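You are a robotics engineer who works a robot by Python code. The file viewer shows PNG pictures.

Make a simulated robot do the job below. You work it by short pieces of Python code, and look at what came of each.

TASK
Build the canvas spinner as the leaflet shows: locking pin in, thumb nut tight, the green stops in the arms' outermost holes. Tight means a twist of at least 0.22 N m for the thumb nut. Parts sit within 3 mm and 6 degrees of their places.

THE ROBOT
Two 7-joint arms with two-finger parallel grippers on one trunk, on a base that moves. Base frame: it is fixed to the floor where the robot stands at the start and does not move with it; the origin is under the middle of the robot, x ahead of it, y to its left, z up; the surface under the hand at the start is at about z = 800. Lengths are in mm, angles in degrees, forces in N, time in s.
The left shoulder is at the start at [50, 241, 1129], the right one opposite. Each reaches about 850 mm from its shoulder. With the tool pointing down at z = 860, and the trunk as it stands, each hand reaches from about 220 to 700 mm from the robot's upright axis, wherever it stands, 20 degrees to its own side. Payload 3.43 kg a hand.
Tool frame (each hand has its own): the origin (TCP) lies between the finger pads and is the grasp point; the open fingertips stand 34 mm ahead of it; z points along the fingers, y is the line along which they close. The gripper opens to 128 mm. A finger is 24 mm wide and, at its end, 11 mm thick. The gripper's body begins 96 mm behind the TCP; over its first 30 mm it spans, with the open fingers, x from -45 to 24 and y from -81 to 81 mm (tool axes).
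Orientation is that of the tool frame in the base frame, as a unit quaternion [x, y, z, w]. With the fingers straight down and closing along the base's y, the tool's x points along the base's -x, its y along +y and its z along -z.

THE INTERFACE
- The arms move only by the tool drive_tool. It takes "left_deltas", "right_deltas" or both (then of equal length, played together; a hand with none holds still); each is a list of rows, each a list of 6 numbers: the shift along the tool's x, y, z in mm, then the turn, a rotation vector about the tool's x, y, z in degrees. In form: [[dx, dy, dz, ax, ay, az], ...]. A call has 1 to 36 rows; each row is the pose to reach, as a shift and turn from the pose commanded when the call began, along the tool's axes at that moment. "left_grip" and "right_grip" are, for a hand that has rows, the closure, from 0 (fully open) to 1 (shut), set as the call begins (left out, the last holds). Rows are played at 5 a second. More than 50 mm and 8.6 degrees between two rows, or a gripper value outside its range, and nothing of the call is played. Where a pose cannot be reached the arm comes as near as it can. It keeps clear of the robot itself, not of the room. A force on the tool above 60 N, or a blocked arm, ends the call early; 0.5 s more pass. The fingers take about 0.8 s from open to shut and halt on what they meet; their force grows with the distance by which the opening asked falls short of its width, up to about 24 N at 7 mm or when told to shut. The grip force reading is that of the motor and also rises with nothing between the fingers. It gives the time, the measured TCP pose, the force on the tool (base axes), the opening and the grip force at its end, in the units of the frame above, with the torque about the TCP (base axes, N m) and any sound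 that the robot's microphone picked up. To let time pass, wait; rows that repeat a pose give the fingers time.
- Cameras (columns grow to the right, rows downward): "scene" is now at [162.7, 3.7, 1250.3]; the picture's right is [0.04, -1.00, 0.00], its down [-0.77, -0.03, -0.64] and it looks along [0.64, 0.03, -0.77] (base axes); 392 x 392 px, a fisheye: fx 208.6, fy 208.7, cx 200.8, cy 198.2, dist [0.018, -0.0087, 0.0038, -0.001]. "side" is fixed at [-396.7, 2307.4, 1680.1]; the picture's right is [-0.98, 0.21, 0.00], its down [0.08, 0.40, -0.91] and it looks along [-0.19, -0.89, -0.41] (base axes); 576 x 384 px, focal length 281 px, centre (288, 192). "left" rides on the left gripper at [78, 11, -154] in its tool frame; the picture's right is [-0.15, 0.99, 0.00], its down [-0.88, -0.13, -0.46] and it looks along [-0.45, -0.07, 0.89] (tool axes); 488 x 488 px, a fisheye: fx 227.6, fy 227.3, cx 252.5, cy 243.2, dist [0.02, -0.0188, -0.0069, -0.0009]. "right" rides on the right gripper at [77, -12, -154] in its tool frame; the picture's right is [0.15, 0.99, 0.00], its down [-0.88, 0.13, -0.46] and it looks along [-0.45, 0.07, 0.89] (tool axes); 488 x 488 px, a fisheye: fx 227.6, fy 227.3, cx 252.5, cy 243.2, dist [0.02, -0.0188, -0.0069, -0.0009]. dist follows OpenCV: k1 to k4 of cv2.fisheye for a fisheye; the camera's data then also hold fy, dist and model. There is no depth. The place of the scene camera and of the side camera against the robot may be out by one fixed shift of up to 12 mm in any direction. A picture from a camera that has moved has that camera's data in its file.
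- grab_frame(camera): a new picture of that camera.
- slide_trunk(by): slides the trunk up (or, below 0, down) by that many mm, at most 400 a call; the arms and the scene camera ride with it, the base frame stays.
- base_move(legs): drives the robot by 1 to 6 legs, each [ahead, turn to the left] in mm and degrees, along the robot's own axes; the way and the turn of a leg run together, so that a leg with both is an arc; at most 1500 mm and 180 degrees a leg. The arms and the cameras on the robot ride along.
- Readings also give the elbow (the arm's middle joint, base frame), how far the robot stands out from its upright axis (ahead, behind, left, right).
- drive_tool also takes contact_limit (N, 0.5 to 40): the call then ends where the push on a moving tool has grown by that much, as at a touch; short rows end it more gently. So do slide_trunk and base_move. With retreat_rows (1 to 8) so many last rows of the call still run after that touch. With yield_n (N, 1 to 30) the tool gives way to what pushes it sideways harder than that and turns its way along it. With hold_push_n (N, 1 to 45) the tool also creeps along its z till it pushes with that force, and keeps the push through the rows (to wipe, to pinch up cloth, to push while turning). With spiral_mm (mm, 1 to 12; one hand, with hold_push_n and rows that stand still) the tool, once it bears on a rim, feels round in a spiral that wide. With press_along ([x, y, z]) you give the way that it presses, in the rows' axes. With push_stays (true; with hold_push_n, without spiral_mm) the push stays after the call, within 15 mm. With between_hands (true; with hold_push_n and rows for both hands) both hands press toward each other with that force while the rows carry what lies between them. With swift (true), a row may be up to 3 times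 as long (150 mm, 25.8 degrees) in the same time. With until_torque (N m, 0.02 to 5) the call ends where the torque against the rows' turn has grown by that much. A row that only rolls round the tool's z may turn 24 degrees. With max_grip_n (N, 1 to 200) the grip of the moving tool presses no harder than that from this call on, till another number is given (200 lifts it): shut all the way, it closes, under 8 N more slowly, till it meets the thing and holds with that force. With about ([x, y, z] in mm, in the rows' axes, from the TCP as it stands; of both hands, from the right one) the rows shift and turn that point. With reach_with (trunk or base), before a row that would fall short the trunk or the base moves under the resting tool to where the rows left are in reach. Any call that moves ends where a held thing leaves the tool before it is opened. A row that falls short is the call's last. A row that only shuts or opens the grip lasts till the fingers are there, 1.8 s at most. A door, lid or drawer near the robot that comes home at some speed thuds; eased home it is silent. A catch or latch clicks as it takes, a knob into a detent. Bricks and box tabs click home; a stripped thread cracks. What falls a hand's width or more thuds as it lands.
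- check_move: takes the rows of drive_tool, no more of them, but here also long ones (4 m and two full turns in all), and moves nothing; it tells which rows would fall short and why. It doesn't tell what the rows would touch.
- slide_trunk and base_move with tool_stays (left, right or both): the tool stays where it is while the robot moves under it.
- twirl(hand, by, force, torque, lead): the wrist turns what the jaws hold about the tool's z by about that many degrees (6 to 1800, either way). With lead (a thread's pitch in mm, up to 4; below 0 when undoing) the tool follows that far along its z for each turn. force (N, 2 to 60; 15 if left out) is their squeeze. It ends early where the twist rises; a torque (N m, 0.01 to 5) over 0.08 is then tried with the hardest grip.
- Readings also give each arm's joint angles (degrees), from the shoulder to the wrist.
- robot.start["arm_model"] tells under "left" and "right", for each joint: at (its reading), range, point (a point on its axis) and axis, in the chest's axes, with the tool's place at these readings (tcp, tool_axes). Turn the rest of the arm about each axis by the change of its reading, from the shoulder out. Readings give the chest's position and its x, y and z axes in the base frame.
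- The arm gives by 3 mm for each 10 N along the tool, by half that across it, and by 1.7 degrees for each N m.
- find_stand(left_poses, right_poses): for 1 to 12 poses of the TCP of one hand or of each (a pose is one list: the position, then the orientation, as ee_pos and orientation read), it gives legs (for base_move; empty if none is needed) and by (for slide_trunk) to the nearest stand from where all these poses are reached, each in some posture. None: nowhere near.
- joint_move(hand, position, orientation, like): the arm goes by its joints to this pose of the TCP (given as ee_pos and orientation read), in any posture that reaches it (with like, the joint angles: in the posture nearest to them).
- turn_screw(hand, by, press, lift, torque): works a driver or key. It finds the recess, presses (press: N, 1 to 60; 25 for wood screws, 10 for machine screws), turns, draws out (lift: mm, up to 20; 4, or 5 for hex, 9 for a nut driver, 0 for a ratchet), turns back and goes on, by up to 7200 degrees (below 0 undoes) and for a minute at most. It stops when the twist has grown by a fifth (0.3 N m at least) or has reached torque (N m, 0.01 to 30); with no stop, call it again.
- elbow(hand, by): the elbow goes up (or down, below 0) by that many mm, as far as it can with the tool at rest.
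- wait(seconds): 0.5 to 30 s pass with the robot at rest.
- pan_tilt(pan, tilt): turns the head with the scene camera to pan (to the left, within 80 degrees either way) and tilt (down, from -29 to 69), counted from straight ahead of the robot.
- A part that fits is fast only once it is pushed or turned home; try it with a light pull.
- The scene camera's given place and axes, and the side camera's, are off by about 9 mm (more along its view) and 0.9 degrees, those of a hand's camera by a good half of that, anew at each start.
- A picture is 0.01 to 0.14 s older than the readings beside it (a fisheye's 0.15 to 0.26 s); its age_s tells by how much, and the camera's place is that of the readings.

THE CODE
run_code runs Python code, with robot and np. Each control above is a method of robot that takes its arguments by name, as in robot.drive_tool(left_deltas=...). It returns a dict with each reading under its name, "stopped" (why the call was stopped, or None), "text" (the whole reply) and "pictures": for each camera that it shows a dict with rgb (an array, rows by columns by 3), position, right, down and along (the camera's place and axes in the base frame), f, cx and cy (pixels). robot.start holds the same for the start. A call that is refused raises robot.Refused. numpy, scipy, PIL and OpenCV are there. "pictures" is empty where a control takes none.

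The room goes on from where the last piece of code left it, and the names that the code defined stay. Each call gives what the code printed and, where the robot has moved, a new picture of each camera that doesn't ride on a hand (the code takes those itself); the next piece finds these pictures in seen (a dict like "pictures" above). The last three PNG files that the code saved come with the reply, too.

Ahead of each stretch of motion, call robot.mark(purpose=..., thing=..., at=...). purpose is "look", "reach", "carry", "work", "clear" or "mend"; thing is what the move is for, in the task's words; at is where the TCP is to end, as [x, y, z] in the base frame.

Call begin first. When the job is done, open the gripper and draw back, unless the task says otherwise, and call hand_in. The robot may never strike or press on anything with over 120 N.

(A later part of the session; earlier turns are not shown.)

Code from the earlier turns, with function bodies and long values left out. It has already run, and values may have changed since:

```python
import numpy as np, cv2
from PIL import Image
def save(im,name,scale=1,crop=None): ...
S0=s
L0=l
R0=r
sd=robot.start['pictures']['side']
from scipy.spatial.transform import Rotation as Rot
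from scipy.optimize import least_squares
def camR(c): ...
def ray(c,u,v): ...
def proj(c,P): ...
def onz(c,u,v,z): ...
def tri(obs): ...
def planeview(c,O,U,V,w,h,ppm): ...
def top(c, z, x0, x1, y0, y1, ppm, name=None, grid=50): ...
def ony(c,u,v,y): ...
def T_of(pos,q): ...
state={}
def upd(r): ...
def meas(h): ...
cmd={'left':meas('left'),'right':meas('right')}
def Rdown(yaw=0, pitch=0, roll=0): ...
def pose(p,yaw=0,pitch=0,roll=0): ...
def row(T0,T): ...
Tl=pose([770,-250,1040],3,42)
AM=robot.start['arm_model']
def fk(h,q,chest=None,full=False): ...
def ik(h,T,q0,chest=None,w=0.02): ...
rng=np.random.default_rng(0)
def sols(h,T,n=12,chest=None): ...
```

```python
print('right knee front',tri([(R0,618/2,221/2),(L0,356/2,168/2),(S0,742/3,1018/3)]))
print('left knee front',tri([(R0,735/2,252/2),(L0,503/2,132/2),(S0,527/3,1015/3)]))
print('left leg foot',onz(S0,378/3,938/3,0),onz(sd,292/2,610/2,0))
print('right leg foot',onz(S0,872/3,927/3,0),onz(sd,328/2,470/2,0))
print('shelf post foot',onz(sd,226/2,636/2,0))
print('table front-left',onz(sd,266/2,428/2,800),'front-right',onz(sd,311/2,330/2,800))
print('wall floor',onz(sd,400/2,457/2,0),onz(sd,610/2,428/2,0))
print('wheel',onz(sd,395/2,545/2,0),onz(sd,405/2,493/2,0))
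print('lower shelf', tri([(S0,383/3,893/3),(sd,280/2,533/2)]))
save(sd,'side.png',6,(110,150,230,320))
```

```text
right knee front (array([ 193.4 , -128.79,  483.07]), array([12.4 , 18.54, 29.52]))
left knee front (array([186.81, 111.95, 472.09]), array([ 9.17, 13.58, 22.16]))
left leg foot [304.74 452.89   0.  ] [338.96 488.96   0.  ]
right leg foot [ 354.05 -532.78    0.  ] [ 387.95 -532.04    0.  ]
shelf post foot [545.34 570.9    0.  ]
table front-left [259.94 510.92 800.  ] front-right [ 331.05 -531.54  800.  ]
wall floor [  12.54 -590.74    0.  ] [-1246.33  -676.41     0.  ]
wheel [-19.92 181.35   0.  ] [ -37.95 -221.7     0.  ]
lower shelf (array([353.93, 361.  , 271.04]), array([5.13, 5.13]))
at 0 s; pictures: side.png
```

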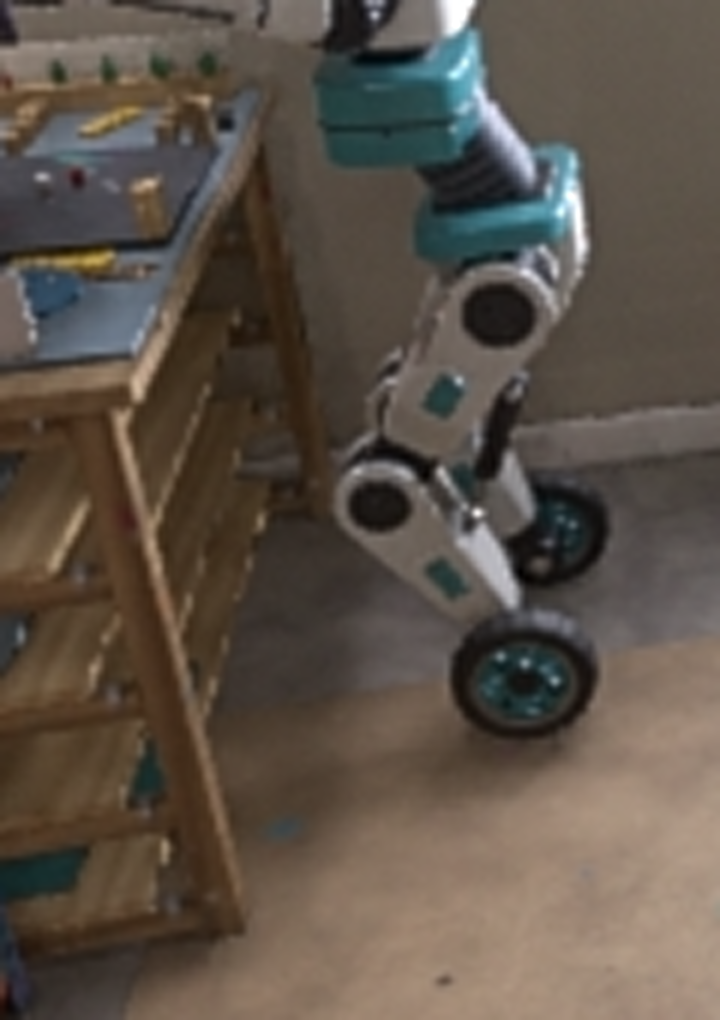

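```python
def chestT(bx,by,th,z=1128.7):
    C=np.eye(4);C[:3,:3]=Rot.from_euler('z',th,degrees=True).as_matrix();C[:3,3]=[bx,by,z];return C
_ax={h:[np.array(a)/np.linalg.norm(a) for a in AM[h]['axis']] for h in AM}
_pt={h:[np.array(a) for a in AM[h]['point']] for h in AM}
_E={}
for h in AM:
    E=np.eye(4);E[:3,:3]=Rot.from_matrix(np.array(AM[h]['tool_axes']).T).as_matrix();E[:3,3]=AM[h]['tcp'];_E[h]=E
def curC():
    C=np.eye(4);C[:3,3]=state['chest position'];C[:3,:3]=Rot.from_matrix(np.array(state['chest axes']).T).as_matrix();return C
def fk(h,q,C=None,full=False):
    T=curC() if C is None else C.copy(); pts=[]
    for i in range(7):
        a=_ax[h][i];p=_pt[h][i]
        pts.append(T[:3,:3]@p+T[:3,3])
        Rm=cv2.Rodrigues(a*np.radians(q[i]-AM[h]['at'][i]))[0]
        Ti=np.eye(4);Ti[:3,:3]=Rm;Ti[:3,3]=p-Rm@p;T=T@Ti
    if full: return T@_E[h],np.array(pts)
    return T@_E[h]
def ik(h,T,q0,C=None,w=0.02):
    C=curC() if C is None else C
    rg=np.array(AM[h]['range'])
    q0=np.clip(q0,rg[:,0]+.01,rg[:,1]-.01)
    def f(q):
        F=fk(h,q,C)
        return np.r_[F[:3,3]-T[:3,3],5*np.degrees(cv2.Rodrigues(F[:3,:3].T@T[:3,:3])[0].ravel()),w*(q-q0)]
    s=least_squares(f,q0,bounds=(rg[:,0],rg[:,1]),max_nfev=60)
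    return s.x,np.linalg.norm(s.fun[:6])
qnat=np.array([105,20,-110,74,-78,85,-115.])
qR=np.array(state['right_joint angles'])
for (bx,by,th) in [(70,40,45)]:
    C=chestT(bx,by,th)
    print('start',fk('right',qR,C)[:3,3],'left',fk('left',state['left_joint angles'],C)[:3,3])
    for T in [pose([690,-220,1080],0,30),pose([720,-240,1070],0,35),pose([800,-250,1000],3,27)]:
      for seed in [qnat,np.array([100,60,-100,74,-78,85,-115.])]:
        q,e=ik('right',T,seed,C); print(T[:3,3],q,e)
        for t in np.linspace(0,1,7):
            F,p=fk('right',qR+(q-qR)*t,C,True); print('    el',p[3],'wr',p[5],'tcp',F[:3,3])
```

```text
start [ 553.88  121.6  1148.65] left [ 368.2   451.46 1070.29]
[ 690. -220. 1080.] [ 117.19  114.58  -73.84  116.04 -104.47  109.02 -143.97] 0.012408130463034728
    el [ 489.27 -168.83 1342.06] wr [ 553.91  121.64 1384.65] tcp [ 553.88  121.6  1148.65]
    el [ 440.64 -243.58 1346.23] wr [ 558.09   22.71 1421.49] tcp [ 614.43   16.81 1192.39]
    el [ 399.06 -310.06 1316.15] wr [ 556.53  -79.83 1428.26] tcp [ 642.51  -93.7  1208.91]
    el [ 372.97 -358.89 1261.05] wr [ 554.29 -166.26 1403.82] tcp [ 651.56 -183.15 1189.46]
    el [ 366.85 -384.81 1194.43] wr [ 556.75 -220.4  1359.58] tcp [ 657.72 -233.56 1146.67]
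    el [ 380.42 -387.67 1130.92] wr [ 564.44 -236.33 1314.22] tcp [ 670.36 -242.32 1103.41]
    el [ 408.94 -372.08 1082.79] wr [ 572.01 -219.97 1284.39] tcp [ 690.01 -219.99 1080.  ]
[ 690. -220. 1080.] [ 108.45  115.85  -68.51  116.04 -101.79  105.08 -143.01] 0.008548439767487634
    el [ 489.27 -168.83 1342.06] wr [ 553.91  121.64 1384.65] tcp [ 553.88  121.6  1148.65]
    el [ 443.74 -239.06 1346.89] wr [ 558.92   29.38 1417.91] tcp [ 613.07   24.34 1188.26]
    el [ 403.91 -302.57 1321.26] wr [ 558.8   -66.81 1425.16] tcp [ 643.34  -79.34 1205.18]
    el [ 376.94 -351.36 1272.37] wr [ 557.2  -150.33 1404.51] tcp [ 654.98 -166.59 1190.34]
    el [ 367.13 -380.46 1211.  ] wr [ 558.74 -206.67 1364.14] tcp [ 661.67 -220.52 1152.22]
    el [ 375.08 -388.81 1149.3 ] wr [ 564.79 -228.95 1319.07] tcp [ 672.63 -236.17 1109.28]
    el [ 397.79 -379.25 1098.24] wr [ 572.   -219.98 1284.38] tcp [ 690.01 -220.   1080.  ]
[ 720. -240. 1070.] [ 114.09  118.1   -75.55  113.81 -108.08   98.56 -148.41] 0.012736998715710345
    el [ 489.27 -168.83 1342.06] wr [ 553.91  121.64 1384.65] tcp [ 553.88  121.6  1148.65]
    el [ 440.48 -240.66 1348.31] wr [ 560.1    25.52 1420.46] tcp [ 621.21   22.17 1192.53]
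    el [ 397.31 -306.19 1321.61] wr [ 560.54  -77.43 1428.37] tcp [ 656.94  -89.15 1213.27]
    el [ 367.84 -356.43 1269.33] wr [ 559.36 -168.33 1404.63] tcp [ 671.64 -185.57 1197.77]
    el [ 357.01 -385.65 1203.06] wr [ 562.44 -229.78 1357.57] tcp [ 681.15 -245.7  1154.22]
    el [ 365.76 -392.42 1136.13] wr [ 572.06 -252.84 1304.44] tcp [ 696.49 -261.76 1104.1 ]
    el [ 391.   -379.66 1080.69] wr [ 584.64 -239.97 1263.32] tcp [ 720.01 -239.99 1070.  ]
[ 720. -240. 1070.] [ 106.01  119.26  -71.23  113.81 -105.36   94.57 -147.21] 0.008926990786814344
    el [ 489.27 -168.83 1342.06] wr [ 553.91  121.64 1384.65] tcp [ 553.88  121.6  1148.65]
    el [ 443.42 -236.45 1348.84] wr [ 561.28   31.65 1416.69] tcp [ 620.04   29.17 1188.14]
    el [ 402.04 -299.06 1326.19] wr [ 563.49  -65.33 1424.56] tcp [ 658.    -75.4  1208.55]
    el [ 372.03 -348.95 1279.83] wr [ 563.34 -153.18 1404.11] tcp [ 675.48 -169.07 1197.06]
    el [ 357.99 -380.81 1219.01] wr [ 565.76 -216.29 1360.89] tcp [ 685.77 -232.   1158.29]
    el [ 361.42 -392.65 1154.75] wr [ 573.46 -245.27 1308.64] tcp [ 699.37 -254.79 1109.26]
    el [ 380.61 -385.96 1097.71] wr [ 584.64 -239.97 1263.32] tcp [ 720.01 -240.   1070.  ]
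[ 800. -250. 1000.] [ 108.37  108.92  -86.4    91.5  -106.09   86.07 -158.27] 0.010606600452814011
    el [ 489.27 -168.83 1342.06] wr [ 553.91  121.64 1384.65] tcp [ 553.88  121.6  1148.65]
    el [ 447.62 -242.24 1341.69] wr [ 586.84   12.75 1418.96] tcp [ 642.19   22.57 1189.75]
    el [ 413.49 -305.87 1310.79] wr [ 608.09 -104.5  1420.09] tcp [ 696.08  -94.84 1201.32]
    el [ 393.86 -351.43 1258.7 ] wr [ 624.22 -204.04 1383.52] tcp [ 725.47 -196.3  1170.48]
    el [ 391.95 -374.74 1198.4 ] wr [ 643.06 -264.8  1321.8 ] tcp [ 746.25 -256.68 1109.71]
    el [ 406.6  -376.58 1143.34] wr [ 667.25 -279.37 1257.28] tcp [ 769.8  -270.48 1044.91]
    el [ 432.72 -362.18 1104.23] wr [ 693.01 -255.56 1210.28] tcp [ 800.01 -250.   1000.  ]
[ 800. -250. 1000.] [ 101.71  109.14  -82.3    91.51 -104.02   83.9  -157.68] 0.006983179271895902
    el [ 489.27 -168.83 1342.06] wr [ 553.91  121.64 1384.65] tcp [ 553.88  121.6  1148.65]
    el [ 450.27 -239.18 1341.62] wr [ 587.98   17.5  1415.91] tcp [ 641.06   27.93 1186.19]
    el [ 417.96 -300.66 1313.3 ] wr [ 610.91  -94.78 1417.  ] tcp [ 696.6   -83.91 1197.37]
    el [ 398.48 -345.86 1265.13] wr [ 628.03 -191.8  1383.21] tcp [ 728.23 -183.08 1169.72]
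    el [ 394.93 -370.81 1208.34] wr [ 646.32 -254.04 1324.68] tcp [ 749.79 -245.87 1112.73]
    el [ 406.68 -375.7  1154.84] wr [ 668.8  -273.51 1260.76] tcp [ 772.16 -265.17 1048.76]
    el [ 429.75 -364.65 1114.56] wr [ 693.01 -255.56 1210.28] tcp [ 800. -250. 1000.]
at 0 s; pictures: none, as the robot has not moved
```

```python
def brief(r):
    upd(r)
    ks=['stopped','time']
    for h in('left','right'):
        ks+=[h+'_ee_pos',h+'_ft_force',h+'_torque',h+'_opening',h+'_gripper_force',h+'_joint angles',h+'_elbow']
    print({k:r.get(k) for k in ks if k in r}, r.get('robot x, y, heading'), r.get('stands out'))
robot.mark(purpose='look',thing='leaflet',at=[720,-240,1070])
r=robot.base_move(legs=[[10,28],[65,7]]); upd(r); print(r['text'])
qR=np.array(state['right_joint angles'])
T=pose([730,-245,1065],3,33)
q,e=ik('right',T,np.array([100,90,-85,100,-100,90,-145.])); print(q,e)
for t in np.linspace(0,1,7):
    F,p=fk('right',qR+(q-qR)*t,None,True); print('    el',p[3],'wr',p[5],'tcp',F[:3,3])
```

```text
time: 2.7
left_ee_pos: [431.1, 389.6, 1070.9]
left_orientation: [-0.3, 0.954, 0.0, 0.001]
left_ft_force: [1.0, -0.1, -1.4]
left_torque: [-0.01, 0.0, -0.02]
left_opening: 127.7
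left_gripper_force: 0.1
left_joint angles: [105.8, 17.6, -80.9, 74.0, -78.8, 107.2, -120.7]
left_elbow: [163.8, 491.7, 1216.3]
right_ee_pos: [556.4, 32.2, 1149.1]
right_orientation: [-0.3, 0.954, 0.0, 0.001]
right_ft_force: [-0.2, 0.0, -0.2]
right_torque: [-0.04, -0.01, 0.02]
right_opening: 127.8
right_gripper_force: 0.2
right_joint angles: [-21.3, 136.6, 43.3, 96.6, -45.9, 95.5, -144.7]
right_elbow: [443.7, -244.2, 1343.1]
trunk travel left (down, up): [-300.0, 101.0]
robot x, y, heading: [62.1, 34.2, 34.8]
stands out: [549.0, 280.0, 383.0, 519.0]
chest position: [64.5, 36.0, 1128.2]
chest axes: [[0.82, 0.5724, -0.0004], [-0.5724, 0.82, -0.0001], [0.0003, 0.0003, 1.0]]
head pan, tilt: [2.3, 50.2]
[ 105.19  100.99  -76.98  105.63 -104.29   90.35 -147.4 ] 0.0012586942877797986
    el [ 440.8  -242.95 1341.54] wr [ 555.3    31.74 1384.01] tcp [ 555.2    31.63 1148.01]
    el [ 390.94 -310.64 1336.16] wr [ 563.08  -75.56 1410.14] tcp [ 613.    -75.23 1179.48]
    el [ 352.49 -366.92 1301.28] wr [ 562.57 -178.15 1404.24] tcp [ 640.78 -178.95 1181.58]
    el [ 333.27 -405.14 1248.4 ] wr [ 563.55 -254.24 1369.1 ] tcp [ 655.63 -253.   1151.81]
    el [ 335.73 -422.78 1192.19] wr [ 572.61 -290.13 1321.27] tcp [ 673.   -284.21 1107.77]
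    el [ 356.44 -421.91 1146.8 ] wr [ 588.04 -285.42 1281.32] tcp [ 698.75 -276.32 1073.1 ]
    el [ 387.21 -408.47 1122.18] wr [ 601.64 -251.7  1262.92] tcp [ 730. -245. 1065.]
at 3 s; pictures: scene, side
```

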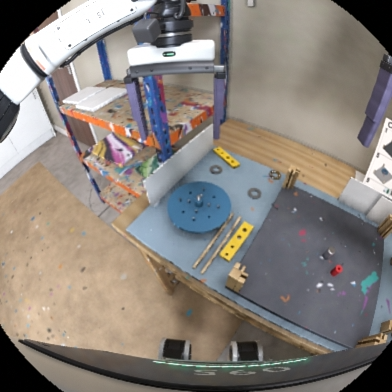

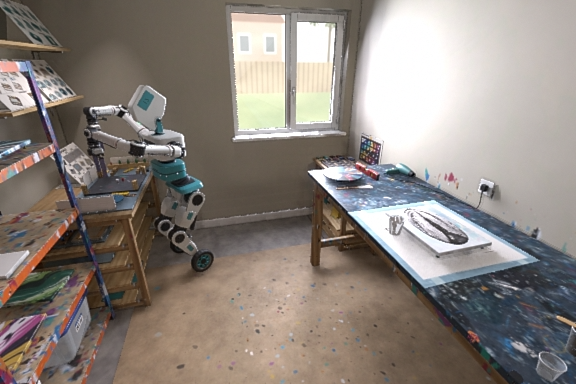

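```python
PIC={'S0':S0,'L0':L0,'R0':R0}
def shot(h,name):
    p=robot.grab_frame(camera=h)['pictures'][h]
    if h in('left','right'): p['T']=meas(h); p['open']=state[h+'_opening']
    p['cam']=h; PIC[name]=p; return p
L0['T']=T_of(robot.start['left_ee_pos'],robot.start['left_orientation']);L0['cam']='left'
R0['T']=T_of(robot.start['right_ee_pos'],robot.start['right_orientation']);R0['cam']='right';S0['cam']='scene'
shot('left','L1');shot('right','R1');shot('scene','S1')
robot.mark(purpose='look',thing='leaflet',at=[730,-245,1065])
r=robot.joint_move(hand='right',position=list(T[:3,3]),orientation=list(Rot.from_matrix(T[:3,:3]).as_quat()),like=list(q))
brief(r)
shot('right','R2')
save(PIC['L1'],'l.png',2);save(PIC['R1'],'r1.png',2);save(PIC['R2'],'r.png',2)
```

```text
{'stopped': None, 'time': 7.2, 'left_ee_pos': [431.2, 389.6, 1071.4], 'left_ft_force': [-0.6, -0.3, 0.3], 'left_torque': [0.02, -0.01, 0.01], 'left_opening': 127.7, 'left_gripper_force': 0.1, 'left_joint angles': [106.1, 17.4, -80.8, 73.6, -78.7, 107.5, -120.9], 'left_elbow': [160.1, 488.0, 1211.9], 'right_ee_pos': [729.7, -245.0, 1065.7], 'right_ft_force': [-0.1, 1.0, 0.6], 'right_torque': [-0.01, -0.01, 0.02], 'right_opening': 127.8, 'right_gripper_force': 0.0, 'right_joint angles': [95.3, 101.3, -68.2, 105.4, -102.6, 89.0, -146.8], 'right_elbow': [386.5, -408.8, 1128.1]} [62.4, 34.4, 34.8] [549.0, 280.0, 382.0, 690.0]
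at 7 s; pictures: scene, side, l.png, r1.png, r.png
```

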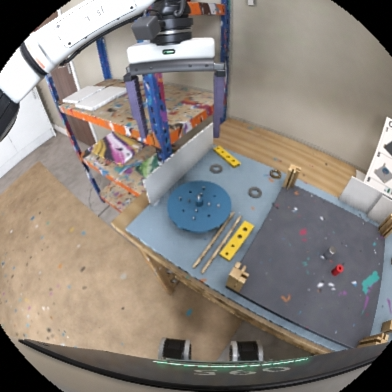

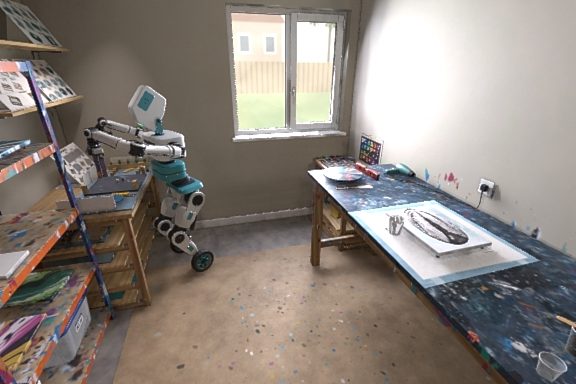

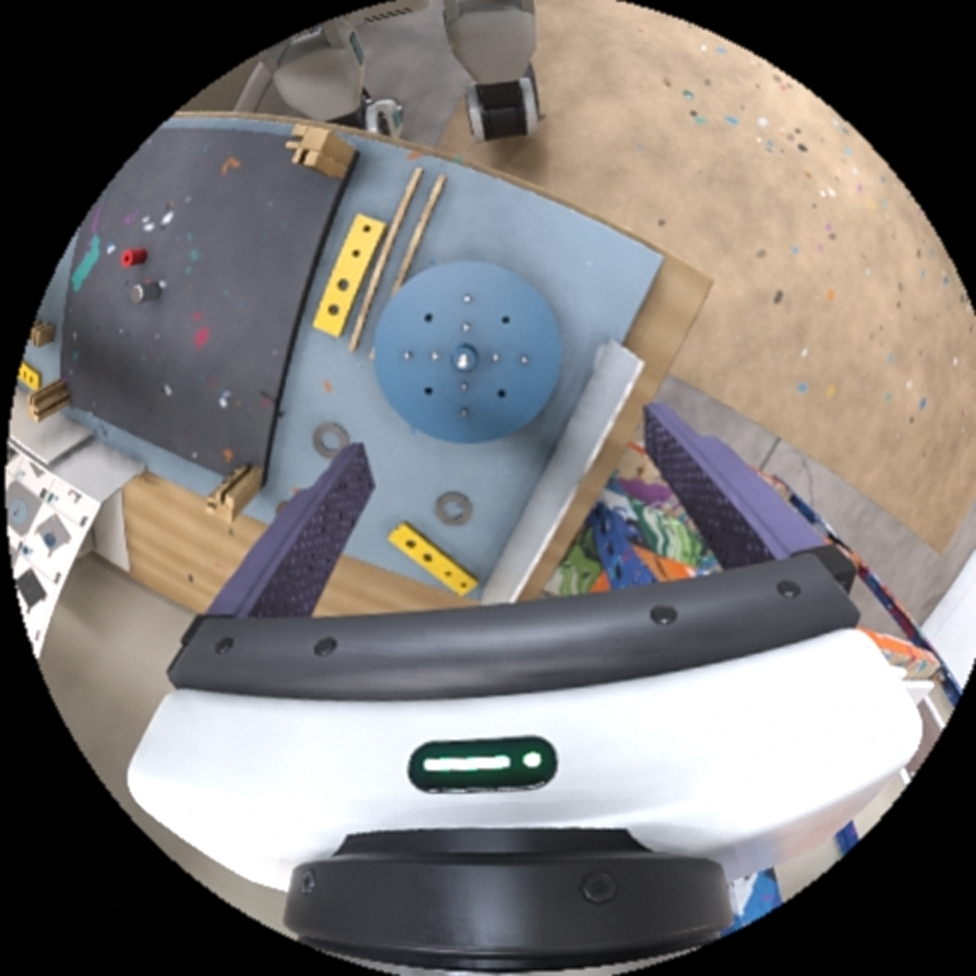

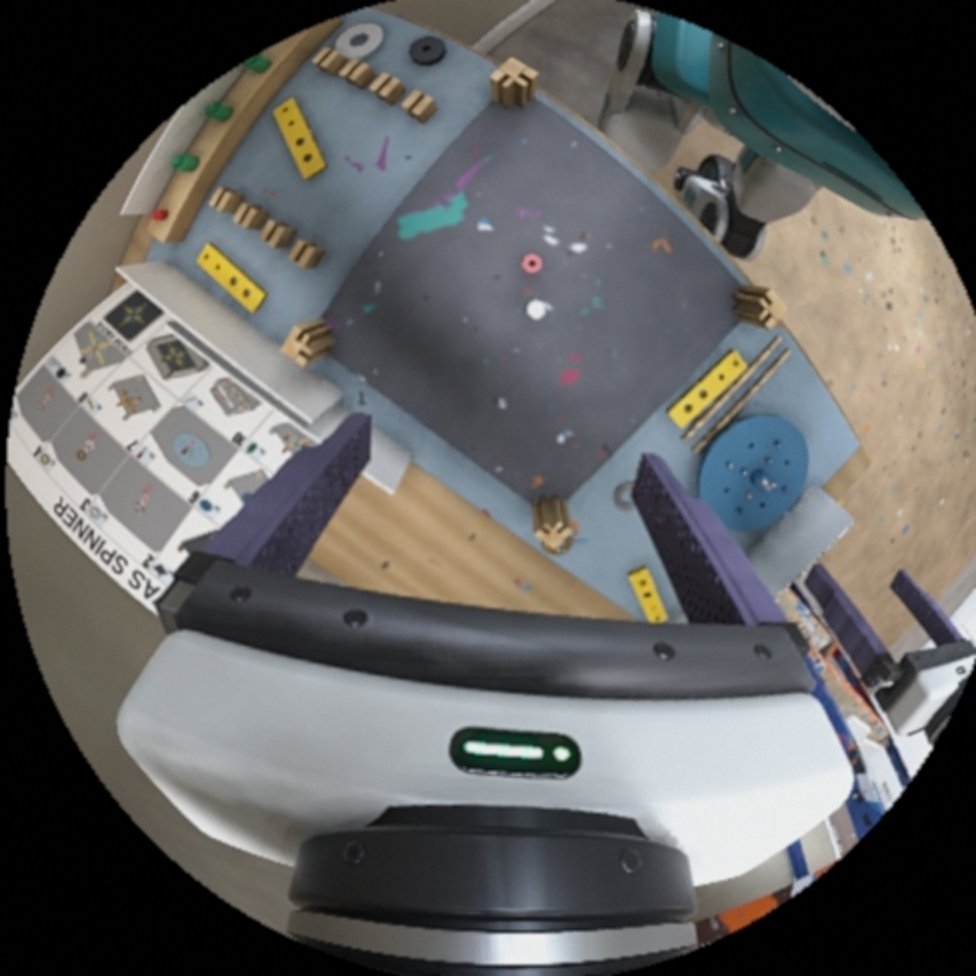

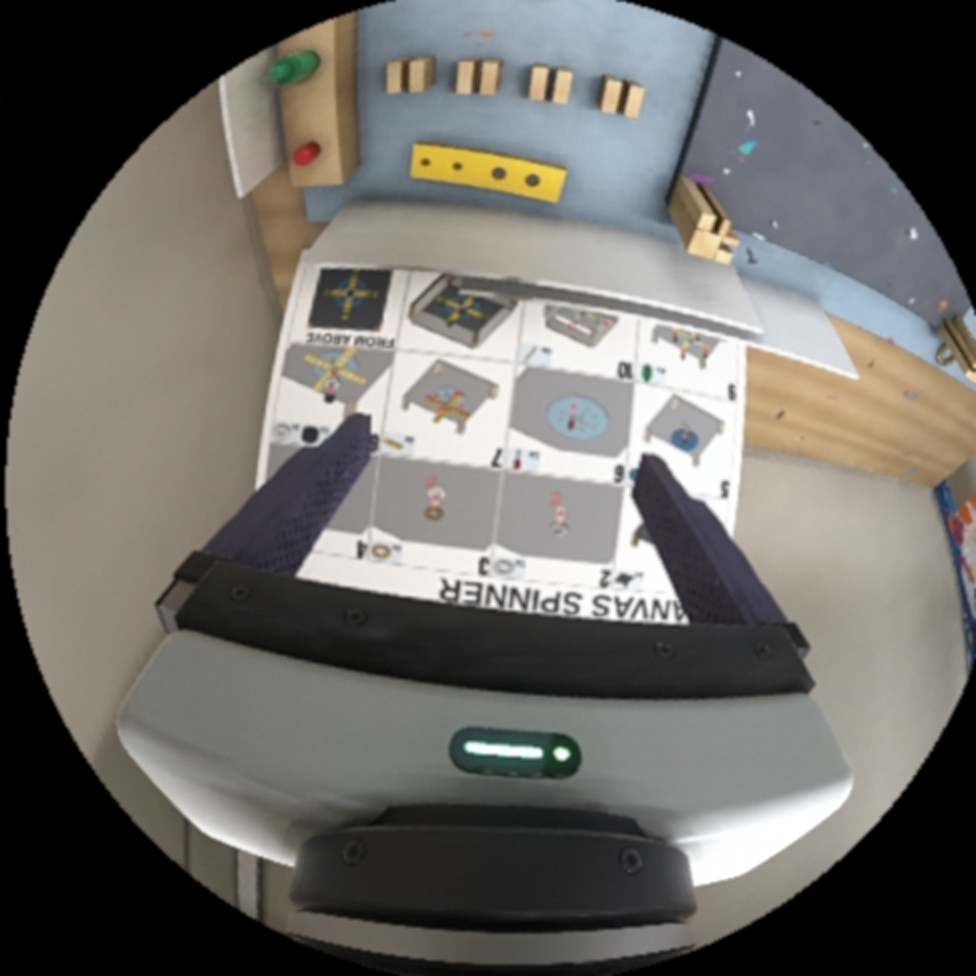

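```python
R1=PIC['R1'];R2=PIC['R2'];L1=PIC['L1'];S1=PIC['S1']
pts={'hub6':[(R1,187,447),(R2,574,416)],'cage3':[(R1,81,455),(R2,434,513)],'above':[(R1,131,314),(R2,351,294)],'n2':[(R1,148,561),(R2,606,578)],'green9':[(R1,253,447),(R2,647,373)]}
PP=[]
for k,v in pts.items():
    P,res=tri([(c,u/2,w/2) for c,u,w in v]);print(k,P,res);PP.append(P)
PP=np.array(PP);m=PP.mean(0);n=np.linalg.svd(PP-m)[2][2];n*=-np.sign(n[0]);print(m,n)
U=np.cross([0,0,1],n);U/=np.linalg.norm(U);V=np.cross(U,n);print(U,V)
LP=(m,U,V,n)
im=planeview(R2,m-U*270-V*170,U,V,480,360,3);Image.fromarray(im).save('leaf.png')
```

```text
hub6 [ 857.97 -175.31  909.6 ] [5.5 5.5]
cage3 [ 908.03 -273.94  990.04] [6.68 6.68]
above [ 831.2  -382.16  830.51] [6.27 6.27]
n2 [ 916.38 -127.91 1023.24] [6.17 6.17]
green9 [ 832.08 -114.95  864.57] [6.78 6.78]
[ 869.13 -214.85  923.59] [-0.88 -0.06  0.47]
[ 0.06 -1.    0.  ] [-0.46 -0.03 -0.89]
at 7 s; pictures: leaf.png
```

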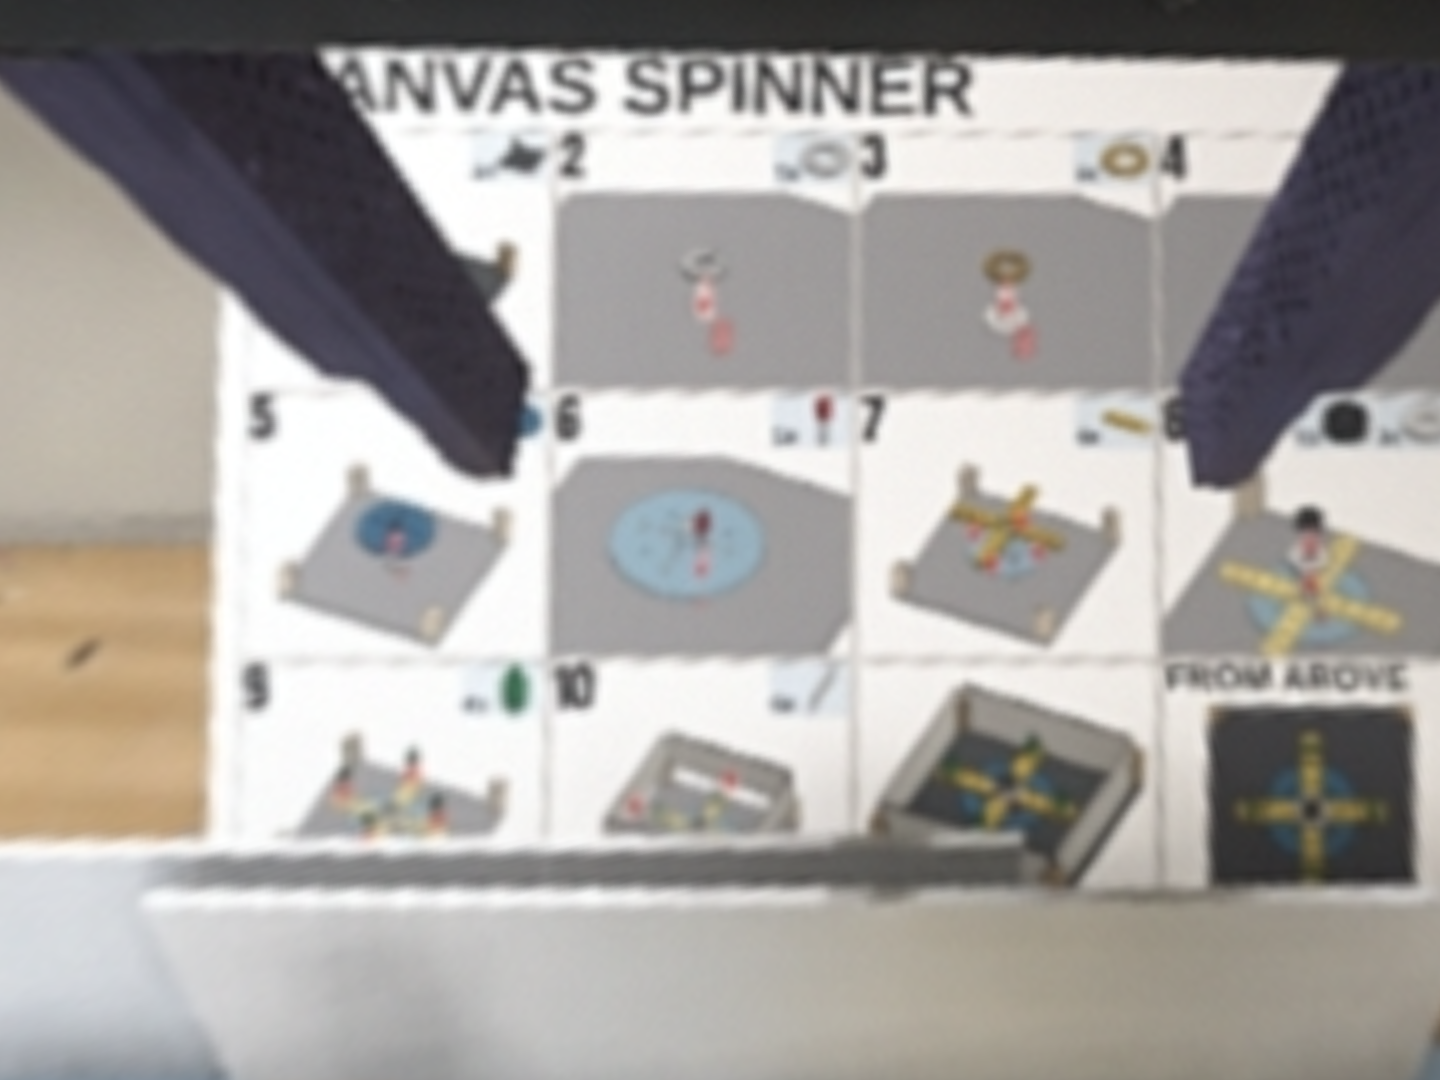

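```python
from scipy.spatial.transform import Slerp
from scipy.interpolate import PchipInterpolator
cmd={'left':meas('left'),'right':meas('right')}
def interp(Ta,Tb,t):
    T=np.eye(4);T[:3,3]=Ta[:3,3]*(1-t)+Tb[:3,3]*t
    rv=Rot.from_matrix(Ta[:3,:3].T@Tb[:3,:3]).as_rotvec();T[:3,:3]=Ta[:3,:3]@Rot.from_rotvec(rv*t).as_matrix();return T
def dist(Ta,Tb):
    return np.linalg.norm(Ta[:3,3]-Tb[:3,3]),np.degrees(np.linalg.norm(Rot.from_matrix(Ta[:3,:3].T@Tb[:3,:3]).as_rotvec()))
def path(T0,wps,step=38,astep=7.5,blend=35,ease=True,n=None):
    # flowing path through waypoints with rounded corners, eased at both ends
    P=[T0]+list(wps); dense=[T0]
    for i in range(1,len(P)):
        L=max(dist(P[i-1],P[i])[0],1e-6)
        if i<len(P)-1:
            L2=max(dist(P[i],P[i+1])[0],1e-6)
            a=interp(P[i],P[i-1],min(blend/L,0.45));b=interp(P[i],P[i+1],min(blend/L2,0.45))
            s0=dense[-1]
            dense+=[interp(s0,a,t) for t in np.linspace(0,1,25)[1:]]
            dense+=[interp(interp(a,P[i],t),interp(P[i],b,t),t) for t in np.linspace(0,1,13)[1:]]
        else:
            s0=dense[-1]; dense+=[interp(s0,P[i],t) for t in np.linspace(0,1,25)[1:]]
    c=[0]
    for a,b in zip(dense[:-1],dense[1:]):
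        d,g=dist(a,b);c.append(c[-1]+max(d/step,g/astep,1e-9))
    c=np.array(c);tot=c[-1]
    N=int(np.ceil(tot+(1.2 if ease and tot>1 else 0))); N=max(N,1)
    if n: N=max(N,n)
    wts=np.ones(N)
    if ease and N>=3: wts[0]=0.5;wts[-1]=0.35
    if ease and N>=5: wts[-2]=0.8
    sv=np.cumsum(wts)/wts.sum()*tot
    out=[]
    for s_ in sv:
        j=min(np.searchsorted(c,s_-1e-12),len(c)-1);j=max(j,1)
        out.append(interp(dense[j-1],dense[j],(s_-c[j-1])/(c[j]-c[j-1])))
    out[-1]=P[-1].copy()
    return out
def show(r,hs):
    s='t=%.1f stopped=%s'%(r['time'],r['stopped'])
    for h in hs:
        s+='\n %s pos %s F %s Tq %s open %.1f gf %.1f q %s elbow %s'%(h,r[h+'_ee_pos'],r[h+'_ft_force'],r[h+'_torque'],r[h+'_opening'],r[h+'_gripper_force'],r[h+'_joint angles'],r[h+'_elbow'])
    known=('time:','left_','right_','trunk travel','robot x','stands out','chest ','head pan')
    ex=[l for l in r['text'].split('\n') if l and not l.startswith(known)]
    print(s,*ex,sep='\n ')
def drive(plan,grip=None,**kw):
    # plan: {hand:[poses]}
    N=max(len(v) for v in plan.values());args={}
    for h,v in plan.items():
        v=list(v)+[v[-1]]*(N-len(v)); args[h+'_deltas']=[[float(x) for x in row(cmd[h],T)] for T in v]
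    for h,g in (grip or {}).items(): args[h+'_grip']=float(g)
    r=robot.drive_tool(**args,**kw);upd(r)
    for h,v in plan.items():
        d,a=dist(v[-1],meas(h))
        if r['stopped'] or 'hold_push_n' in kw or 'yield_n' in kw or d>4 or a>3: cmd[h]=meas(h); print(' [%s off target by %.1f mm %.1f deg]'%(h,d,a))
        else: cmd[h]=v[-1].copy()
    show(r,plan.keys());return r
def chk(h,poses):
    t=robot.check_move(**{h+'_deltas':[[float(x) for x in row(cmd[h],T)] for T in poses]})['text'];print(t);return t
def G(w): return float(np.clip(1-w/128,0,1))
Tl=pose([818,-262,992],3,27)
pl=path(cmd['right'],[Tl]);chk('right',pl)
robot.mark(purpose='look',thing='leaflet',at=list(Tl[:3,3]))
drive({'right':pl})
R3=shot('right','R3');save(R3,'r.png',2)
im=planeview(R3,m-U*220-V*140,U,V,450,320,3.2);Image.fromarray(im).save('leaf.png')
```

```text
every row is in reach
t=8.7 stopped=None
 right pos [819.7, -261.2, 990.7] F [-0.4, -0.7, 0.0] Tq [-0.01, -0.05, 0.01] open 127.8 gf 0.1 q [87.9, 89.4, -73.9, 80.0, -102.6, 78.6, -158.4] elbow [441.1, -371.7, 1132.4]
 right joints allow a turn about the tool's z of: [330.0, -10.0]
at 9 s; pictures: scene, side, r.png, leaf.png
```

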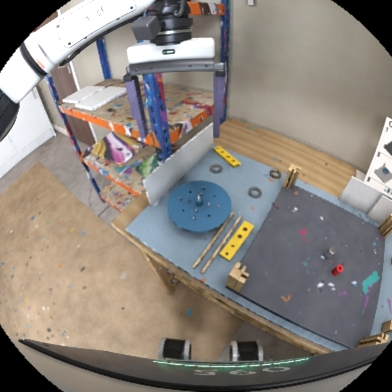

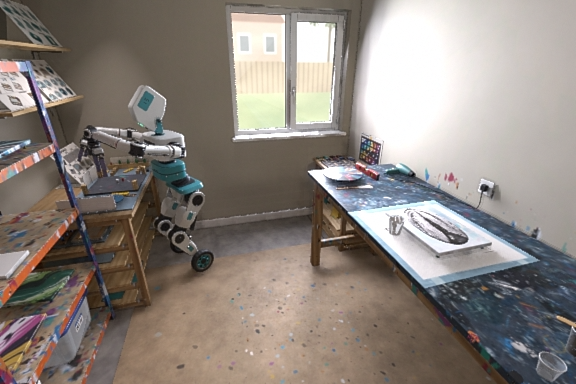

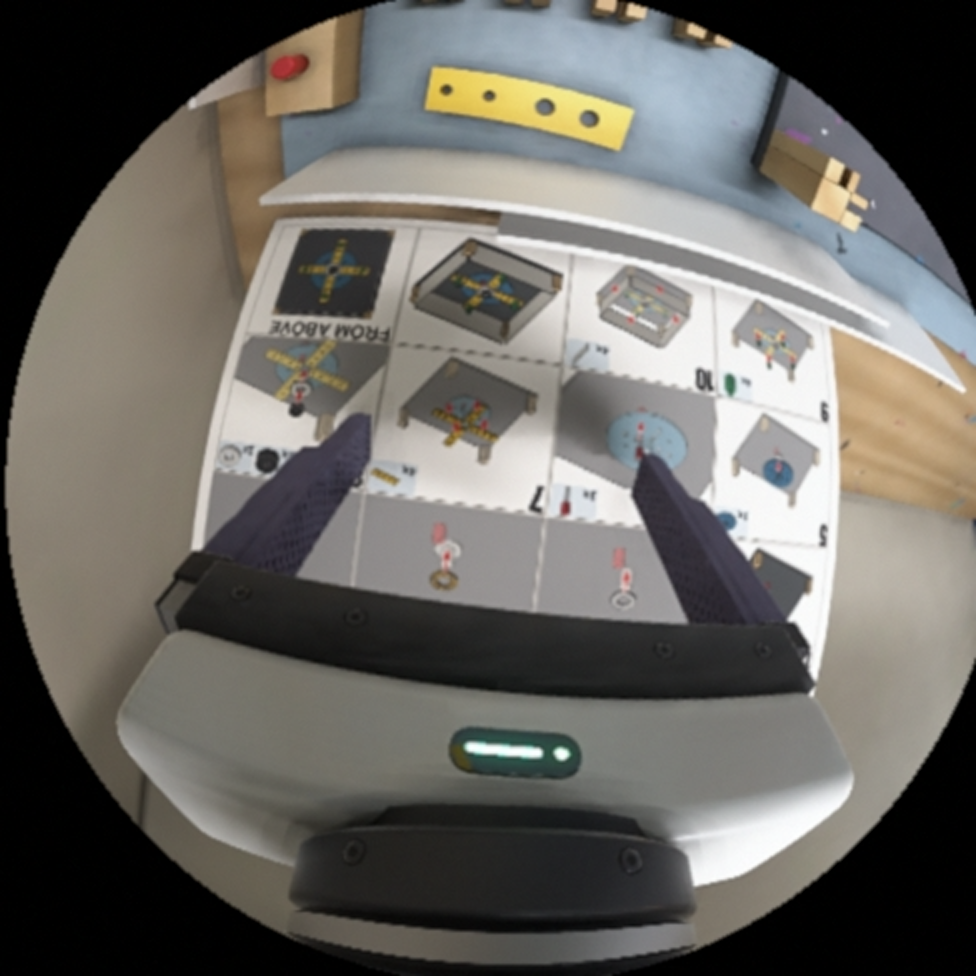

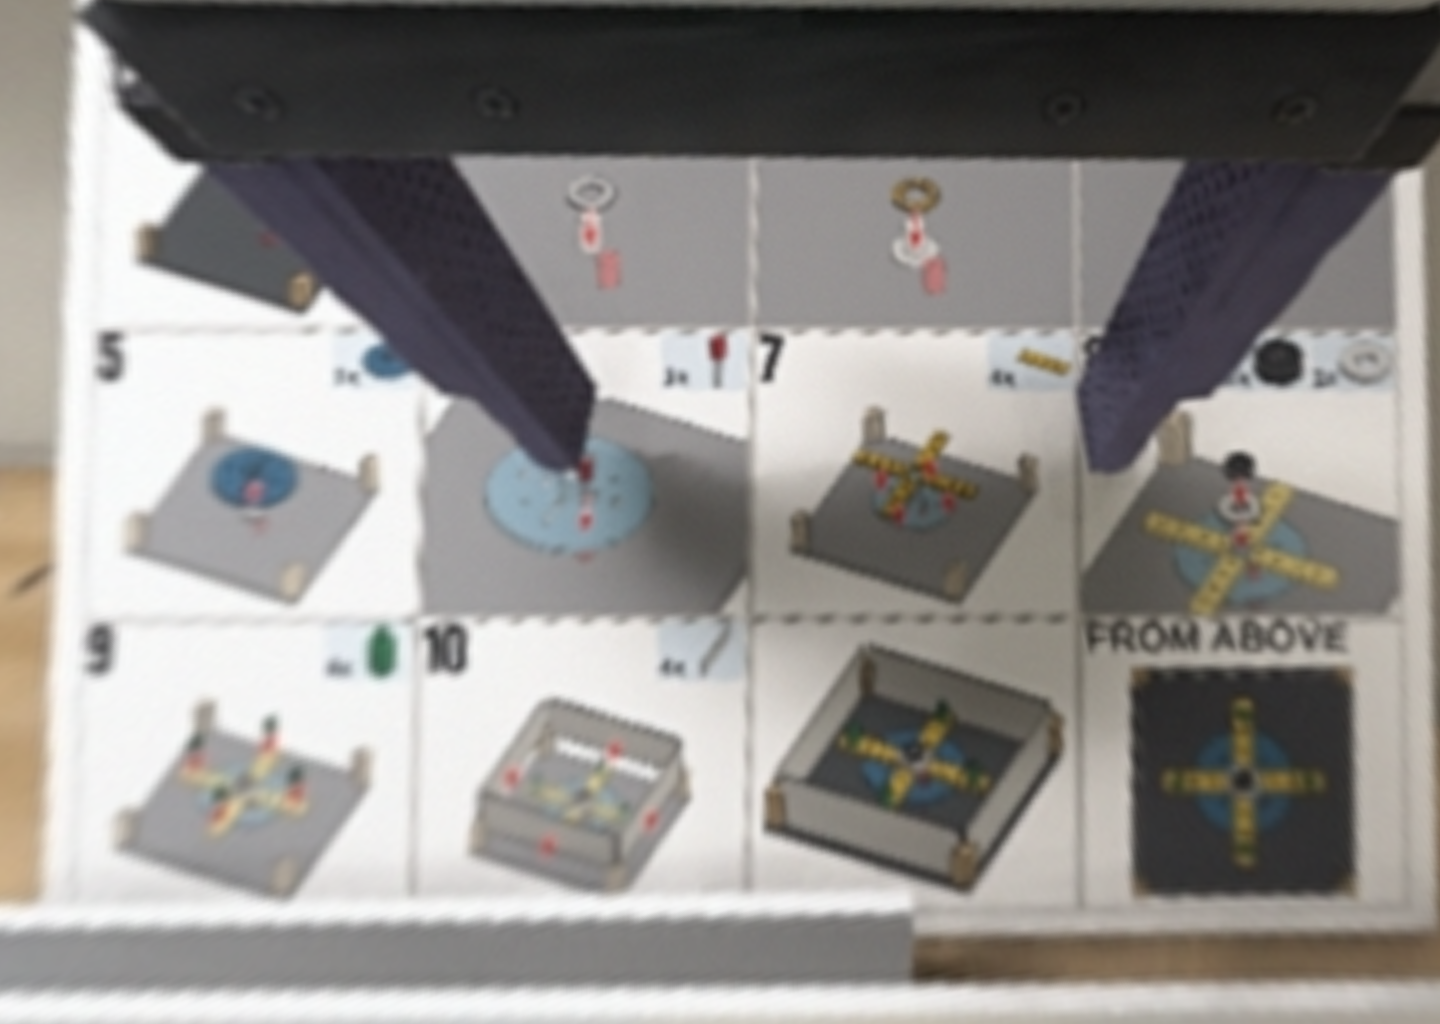

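```python
def avgshot(h,name,n=6):
    ims=[robot.grab_frame(camera=h)['pictures'][h] for _ in range(n)]
    p=ims[-1];p['rgb']=np.mean([i['rgb'].astype(float) for i in ims],0).round().astype(np.uint8)
    if h in('left','right'): p['T']=meas(h); p['open']=state[h+'_opening']
    p['cam']=h;PIC[name]=p;return p
R3=avgshot('right','R3',4)
def sharp(im,s=3,a=1.0):
    b=cv2.GaussianBlur(im.astype(np.float32),(0,0),s);return np.clip(im*(1+a)-a*b,0,255).astype(np.uint8)
im=planeview(R3,m+U*10-V*40,U,V,220,190,6);Image.fromarray(sharp(im,6)).save('leaf.png')
im=planeview(R2,m-U*90-V*130,U,V,320,190,4.5);Image.fromarray(sharp(im,6)).save('leaf2.png')
im=planeview(R1,m-U*220-V*160,U,V,450,320,3);Image.fromarray(sharp(im,6)).save('leaf3.png')
```

```text
at 9 s; pictures: leaf.png, leaf2.png, leaf3.png
```

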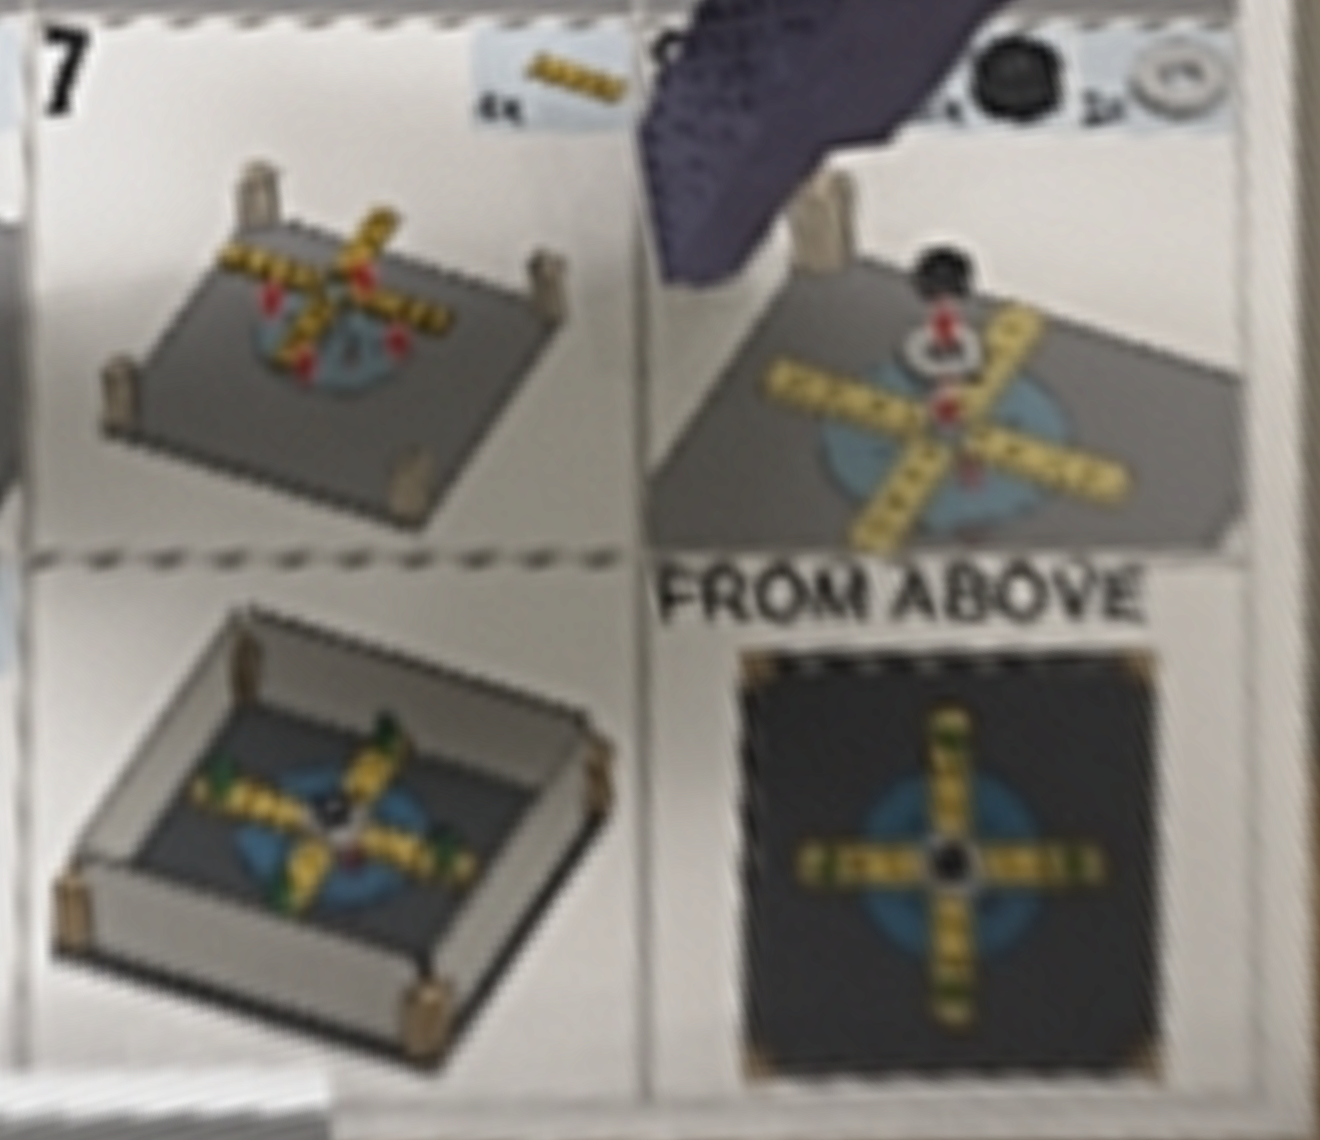

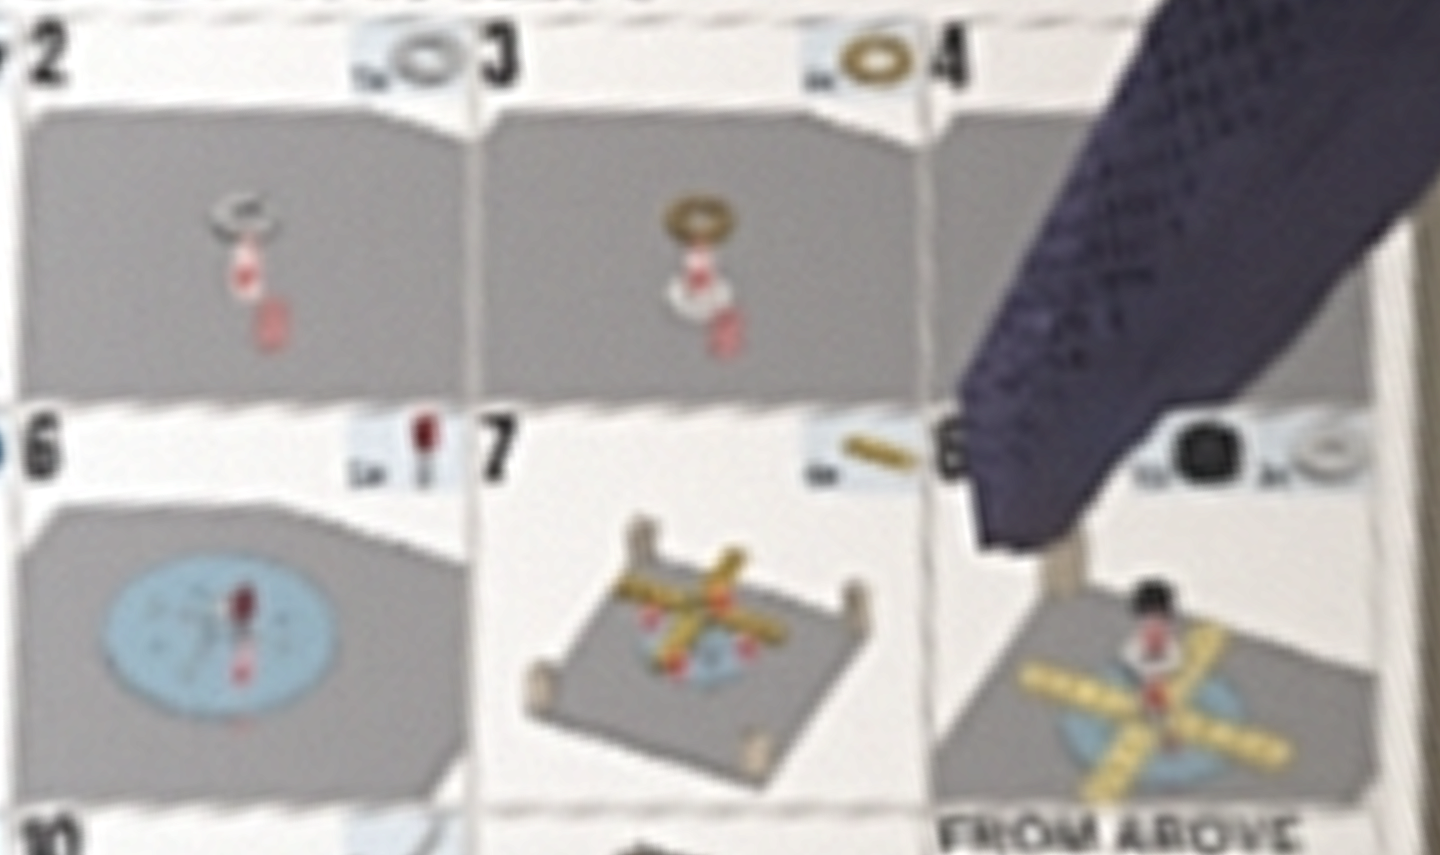

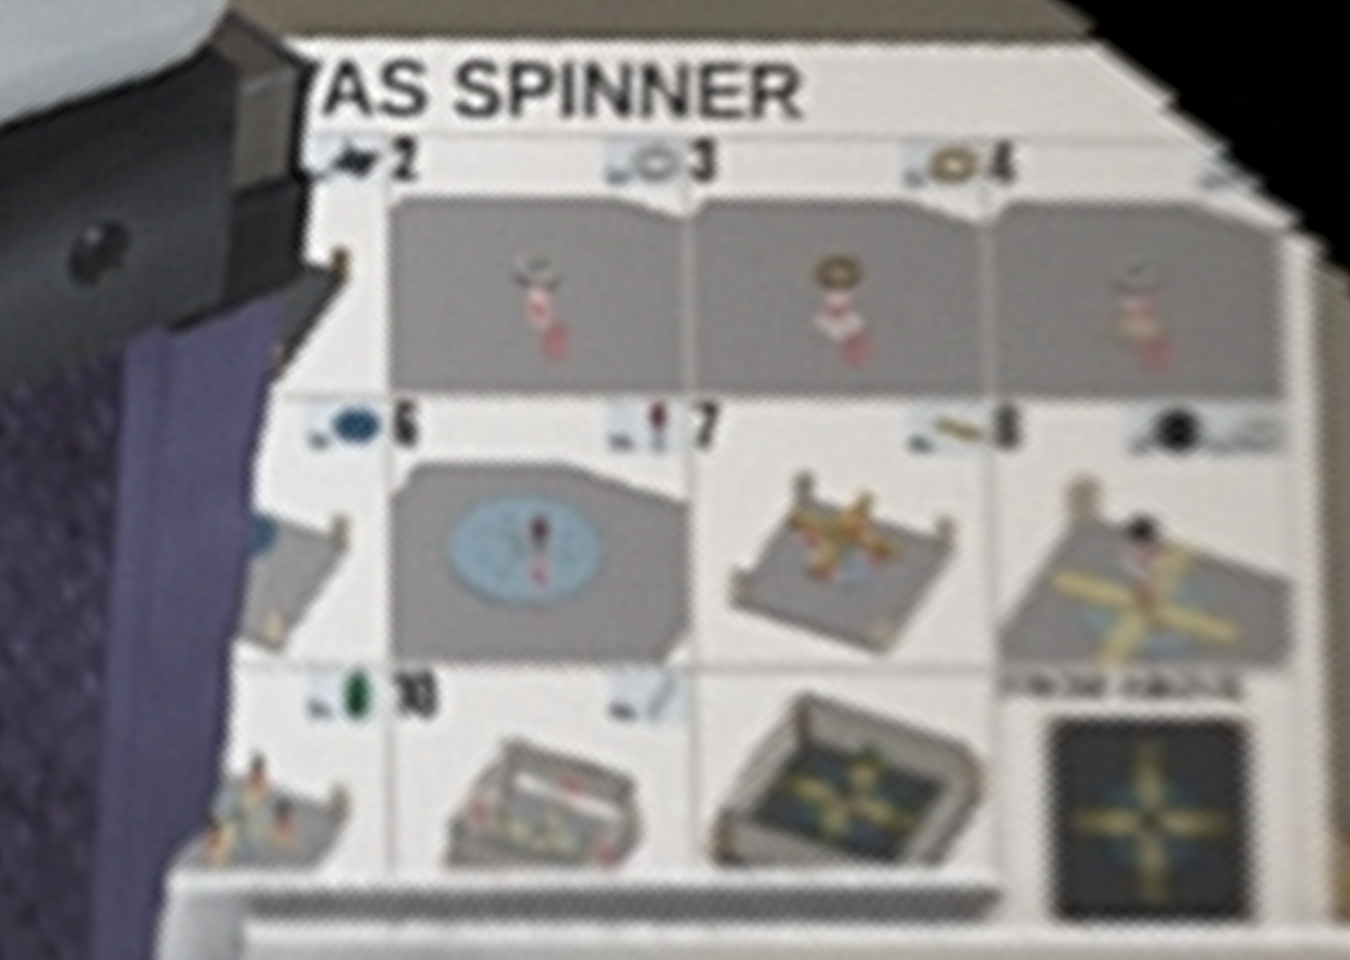

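```python
top(R1,812,250,800,-500,500,1.4,'t1.png');top(L1,812,250,800,-500,500,1.4,'t2.png');top(R2,812,500,850,-520,200,2,'t3.png');
```

```text
at 9 s; pictures: t1.png, t2.png, t3.png
```

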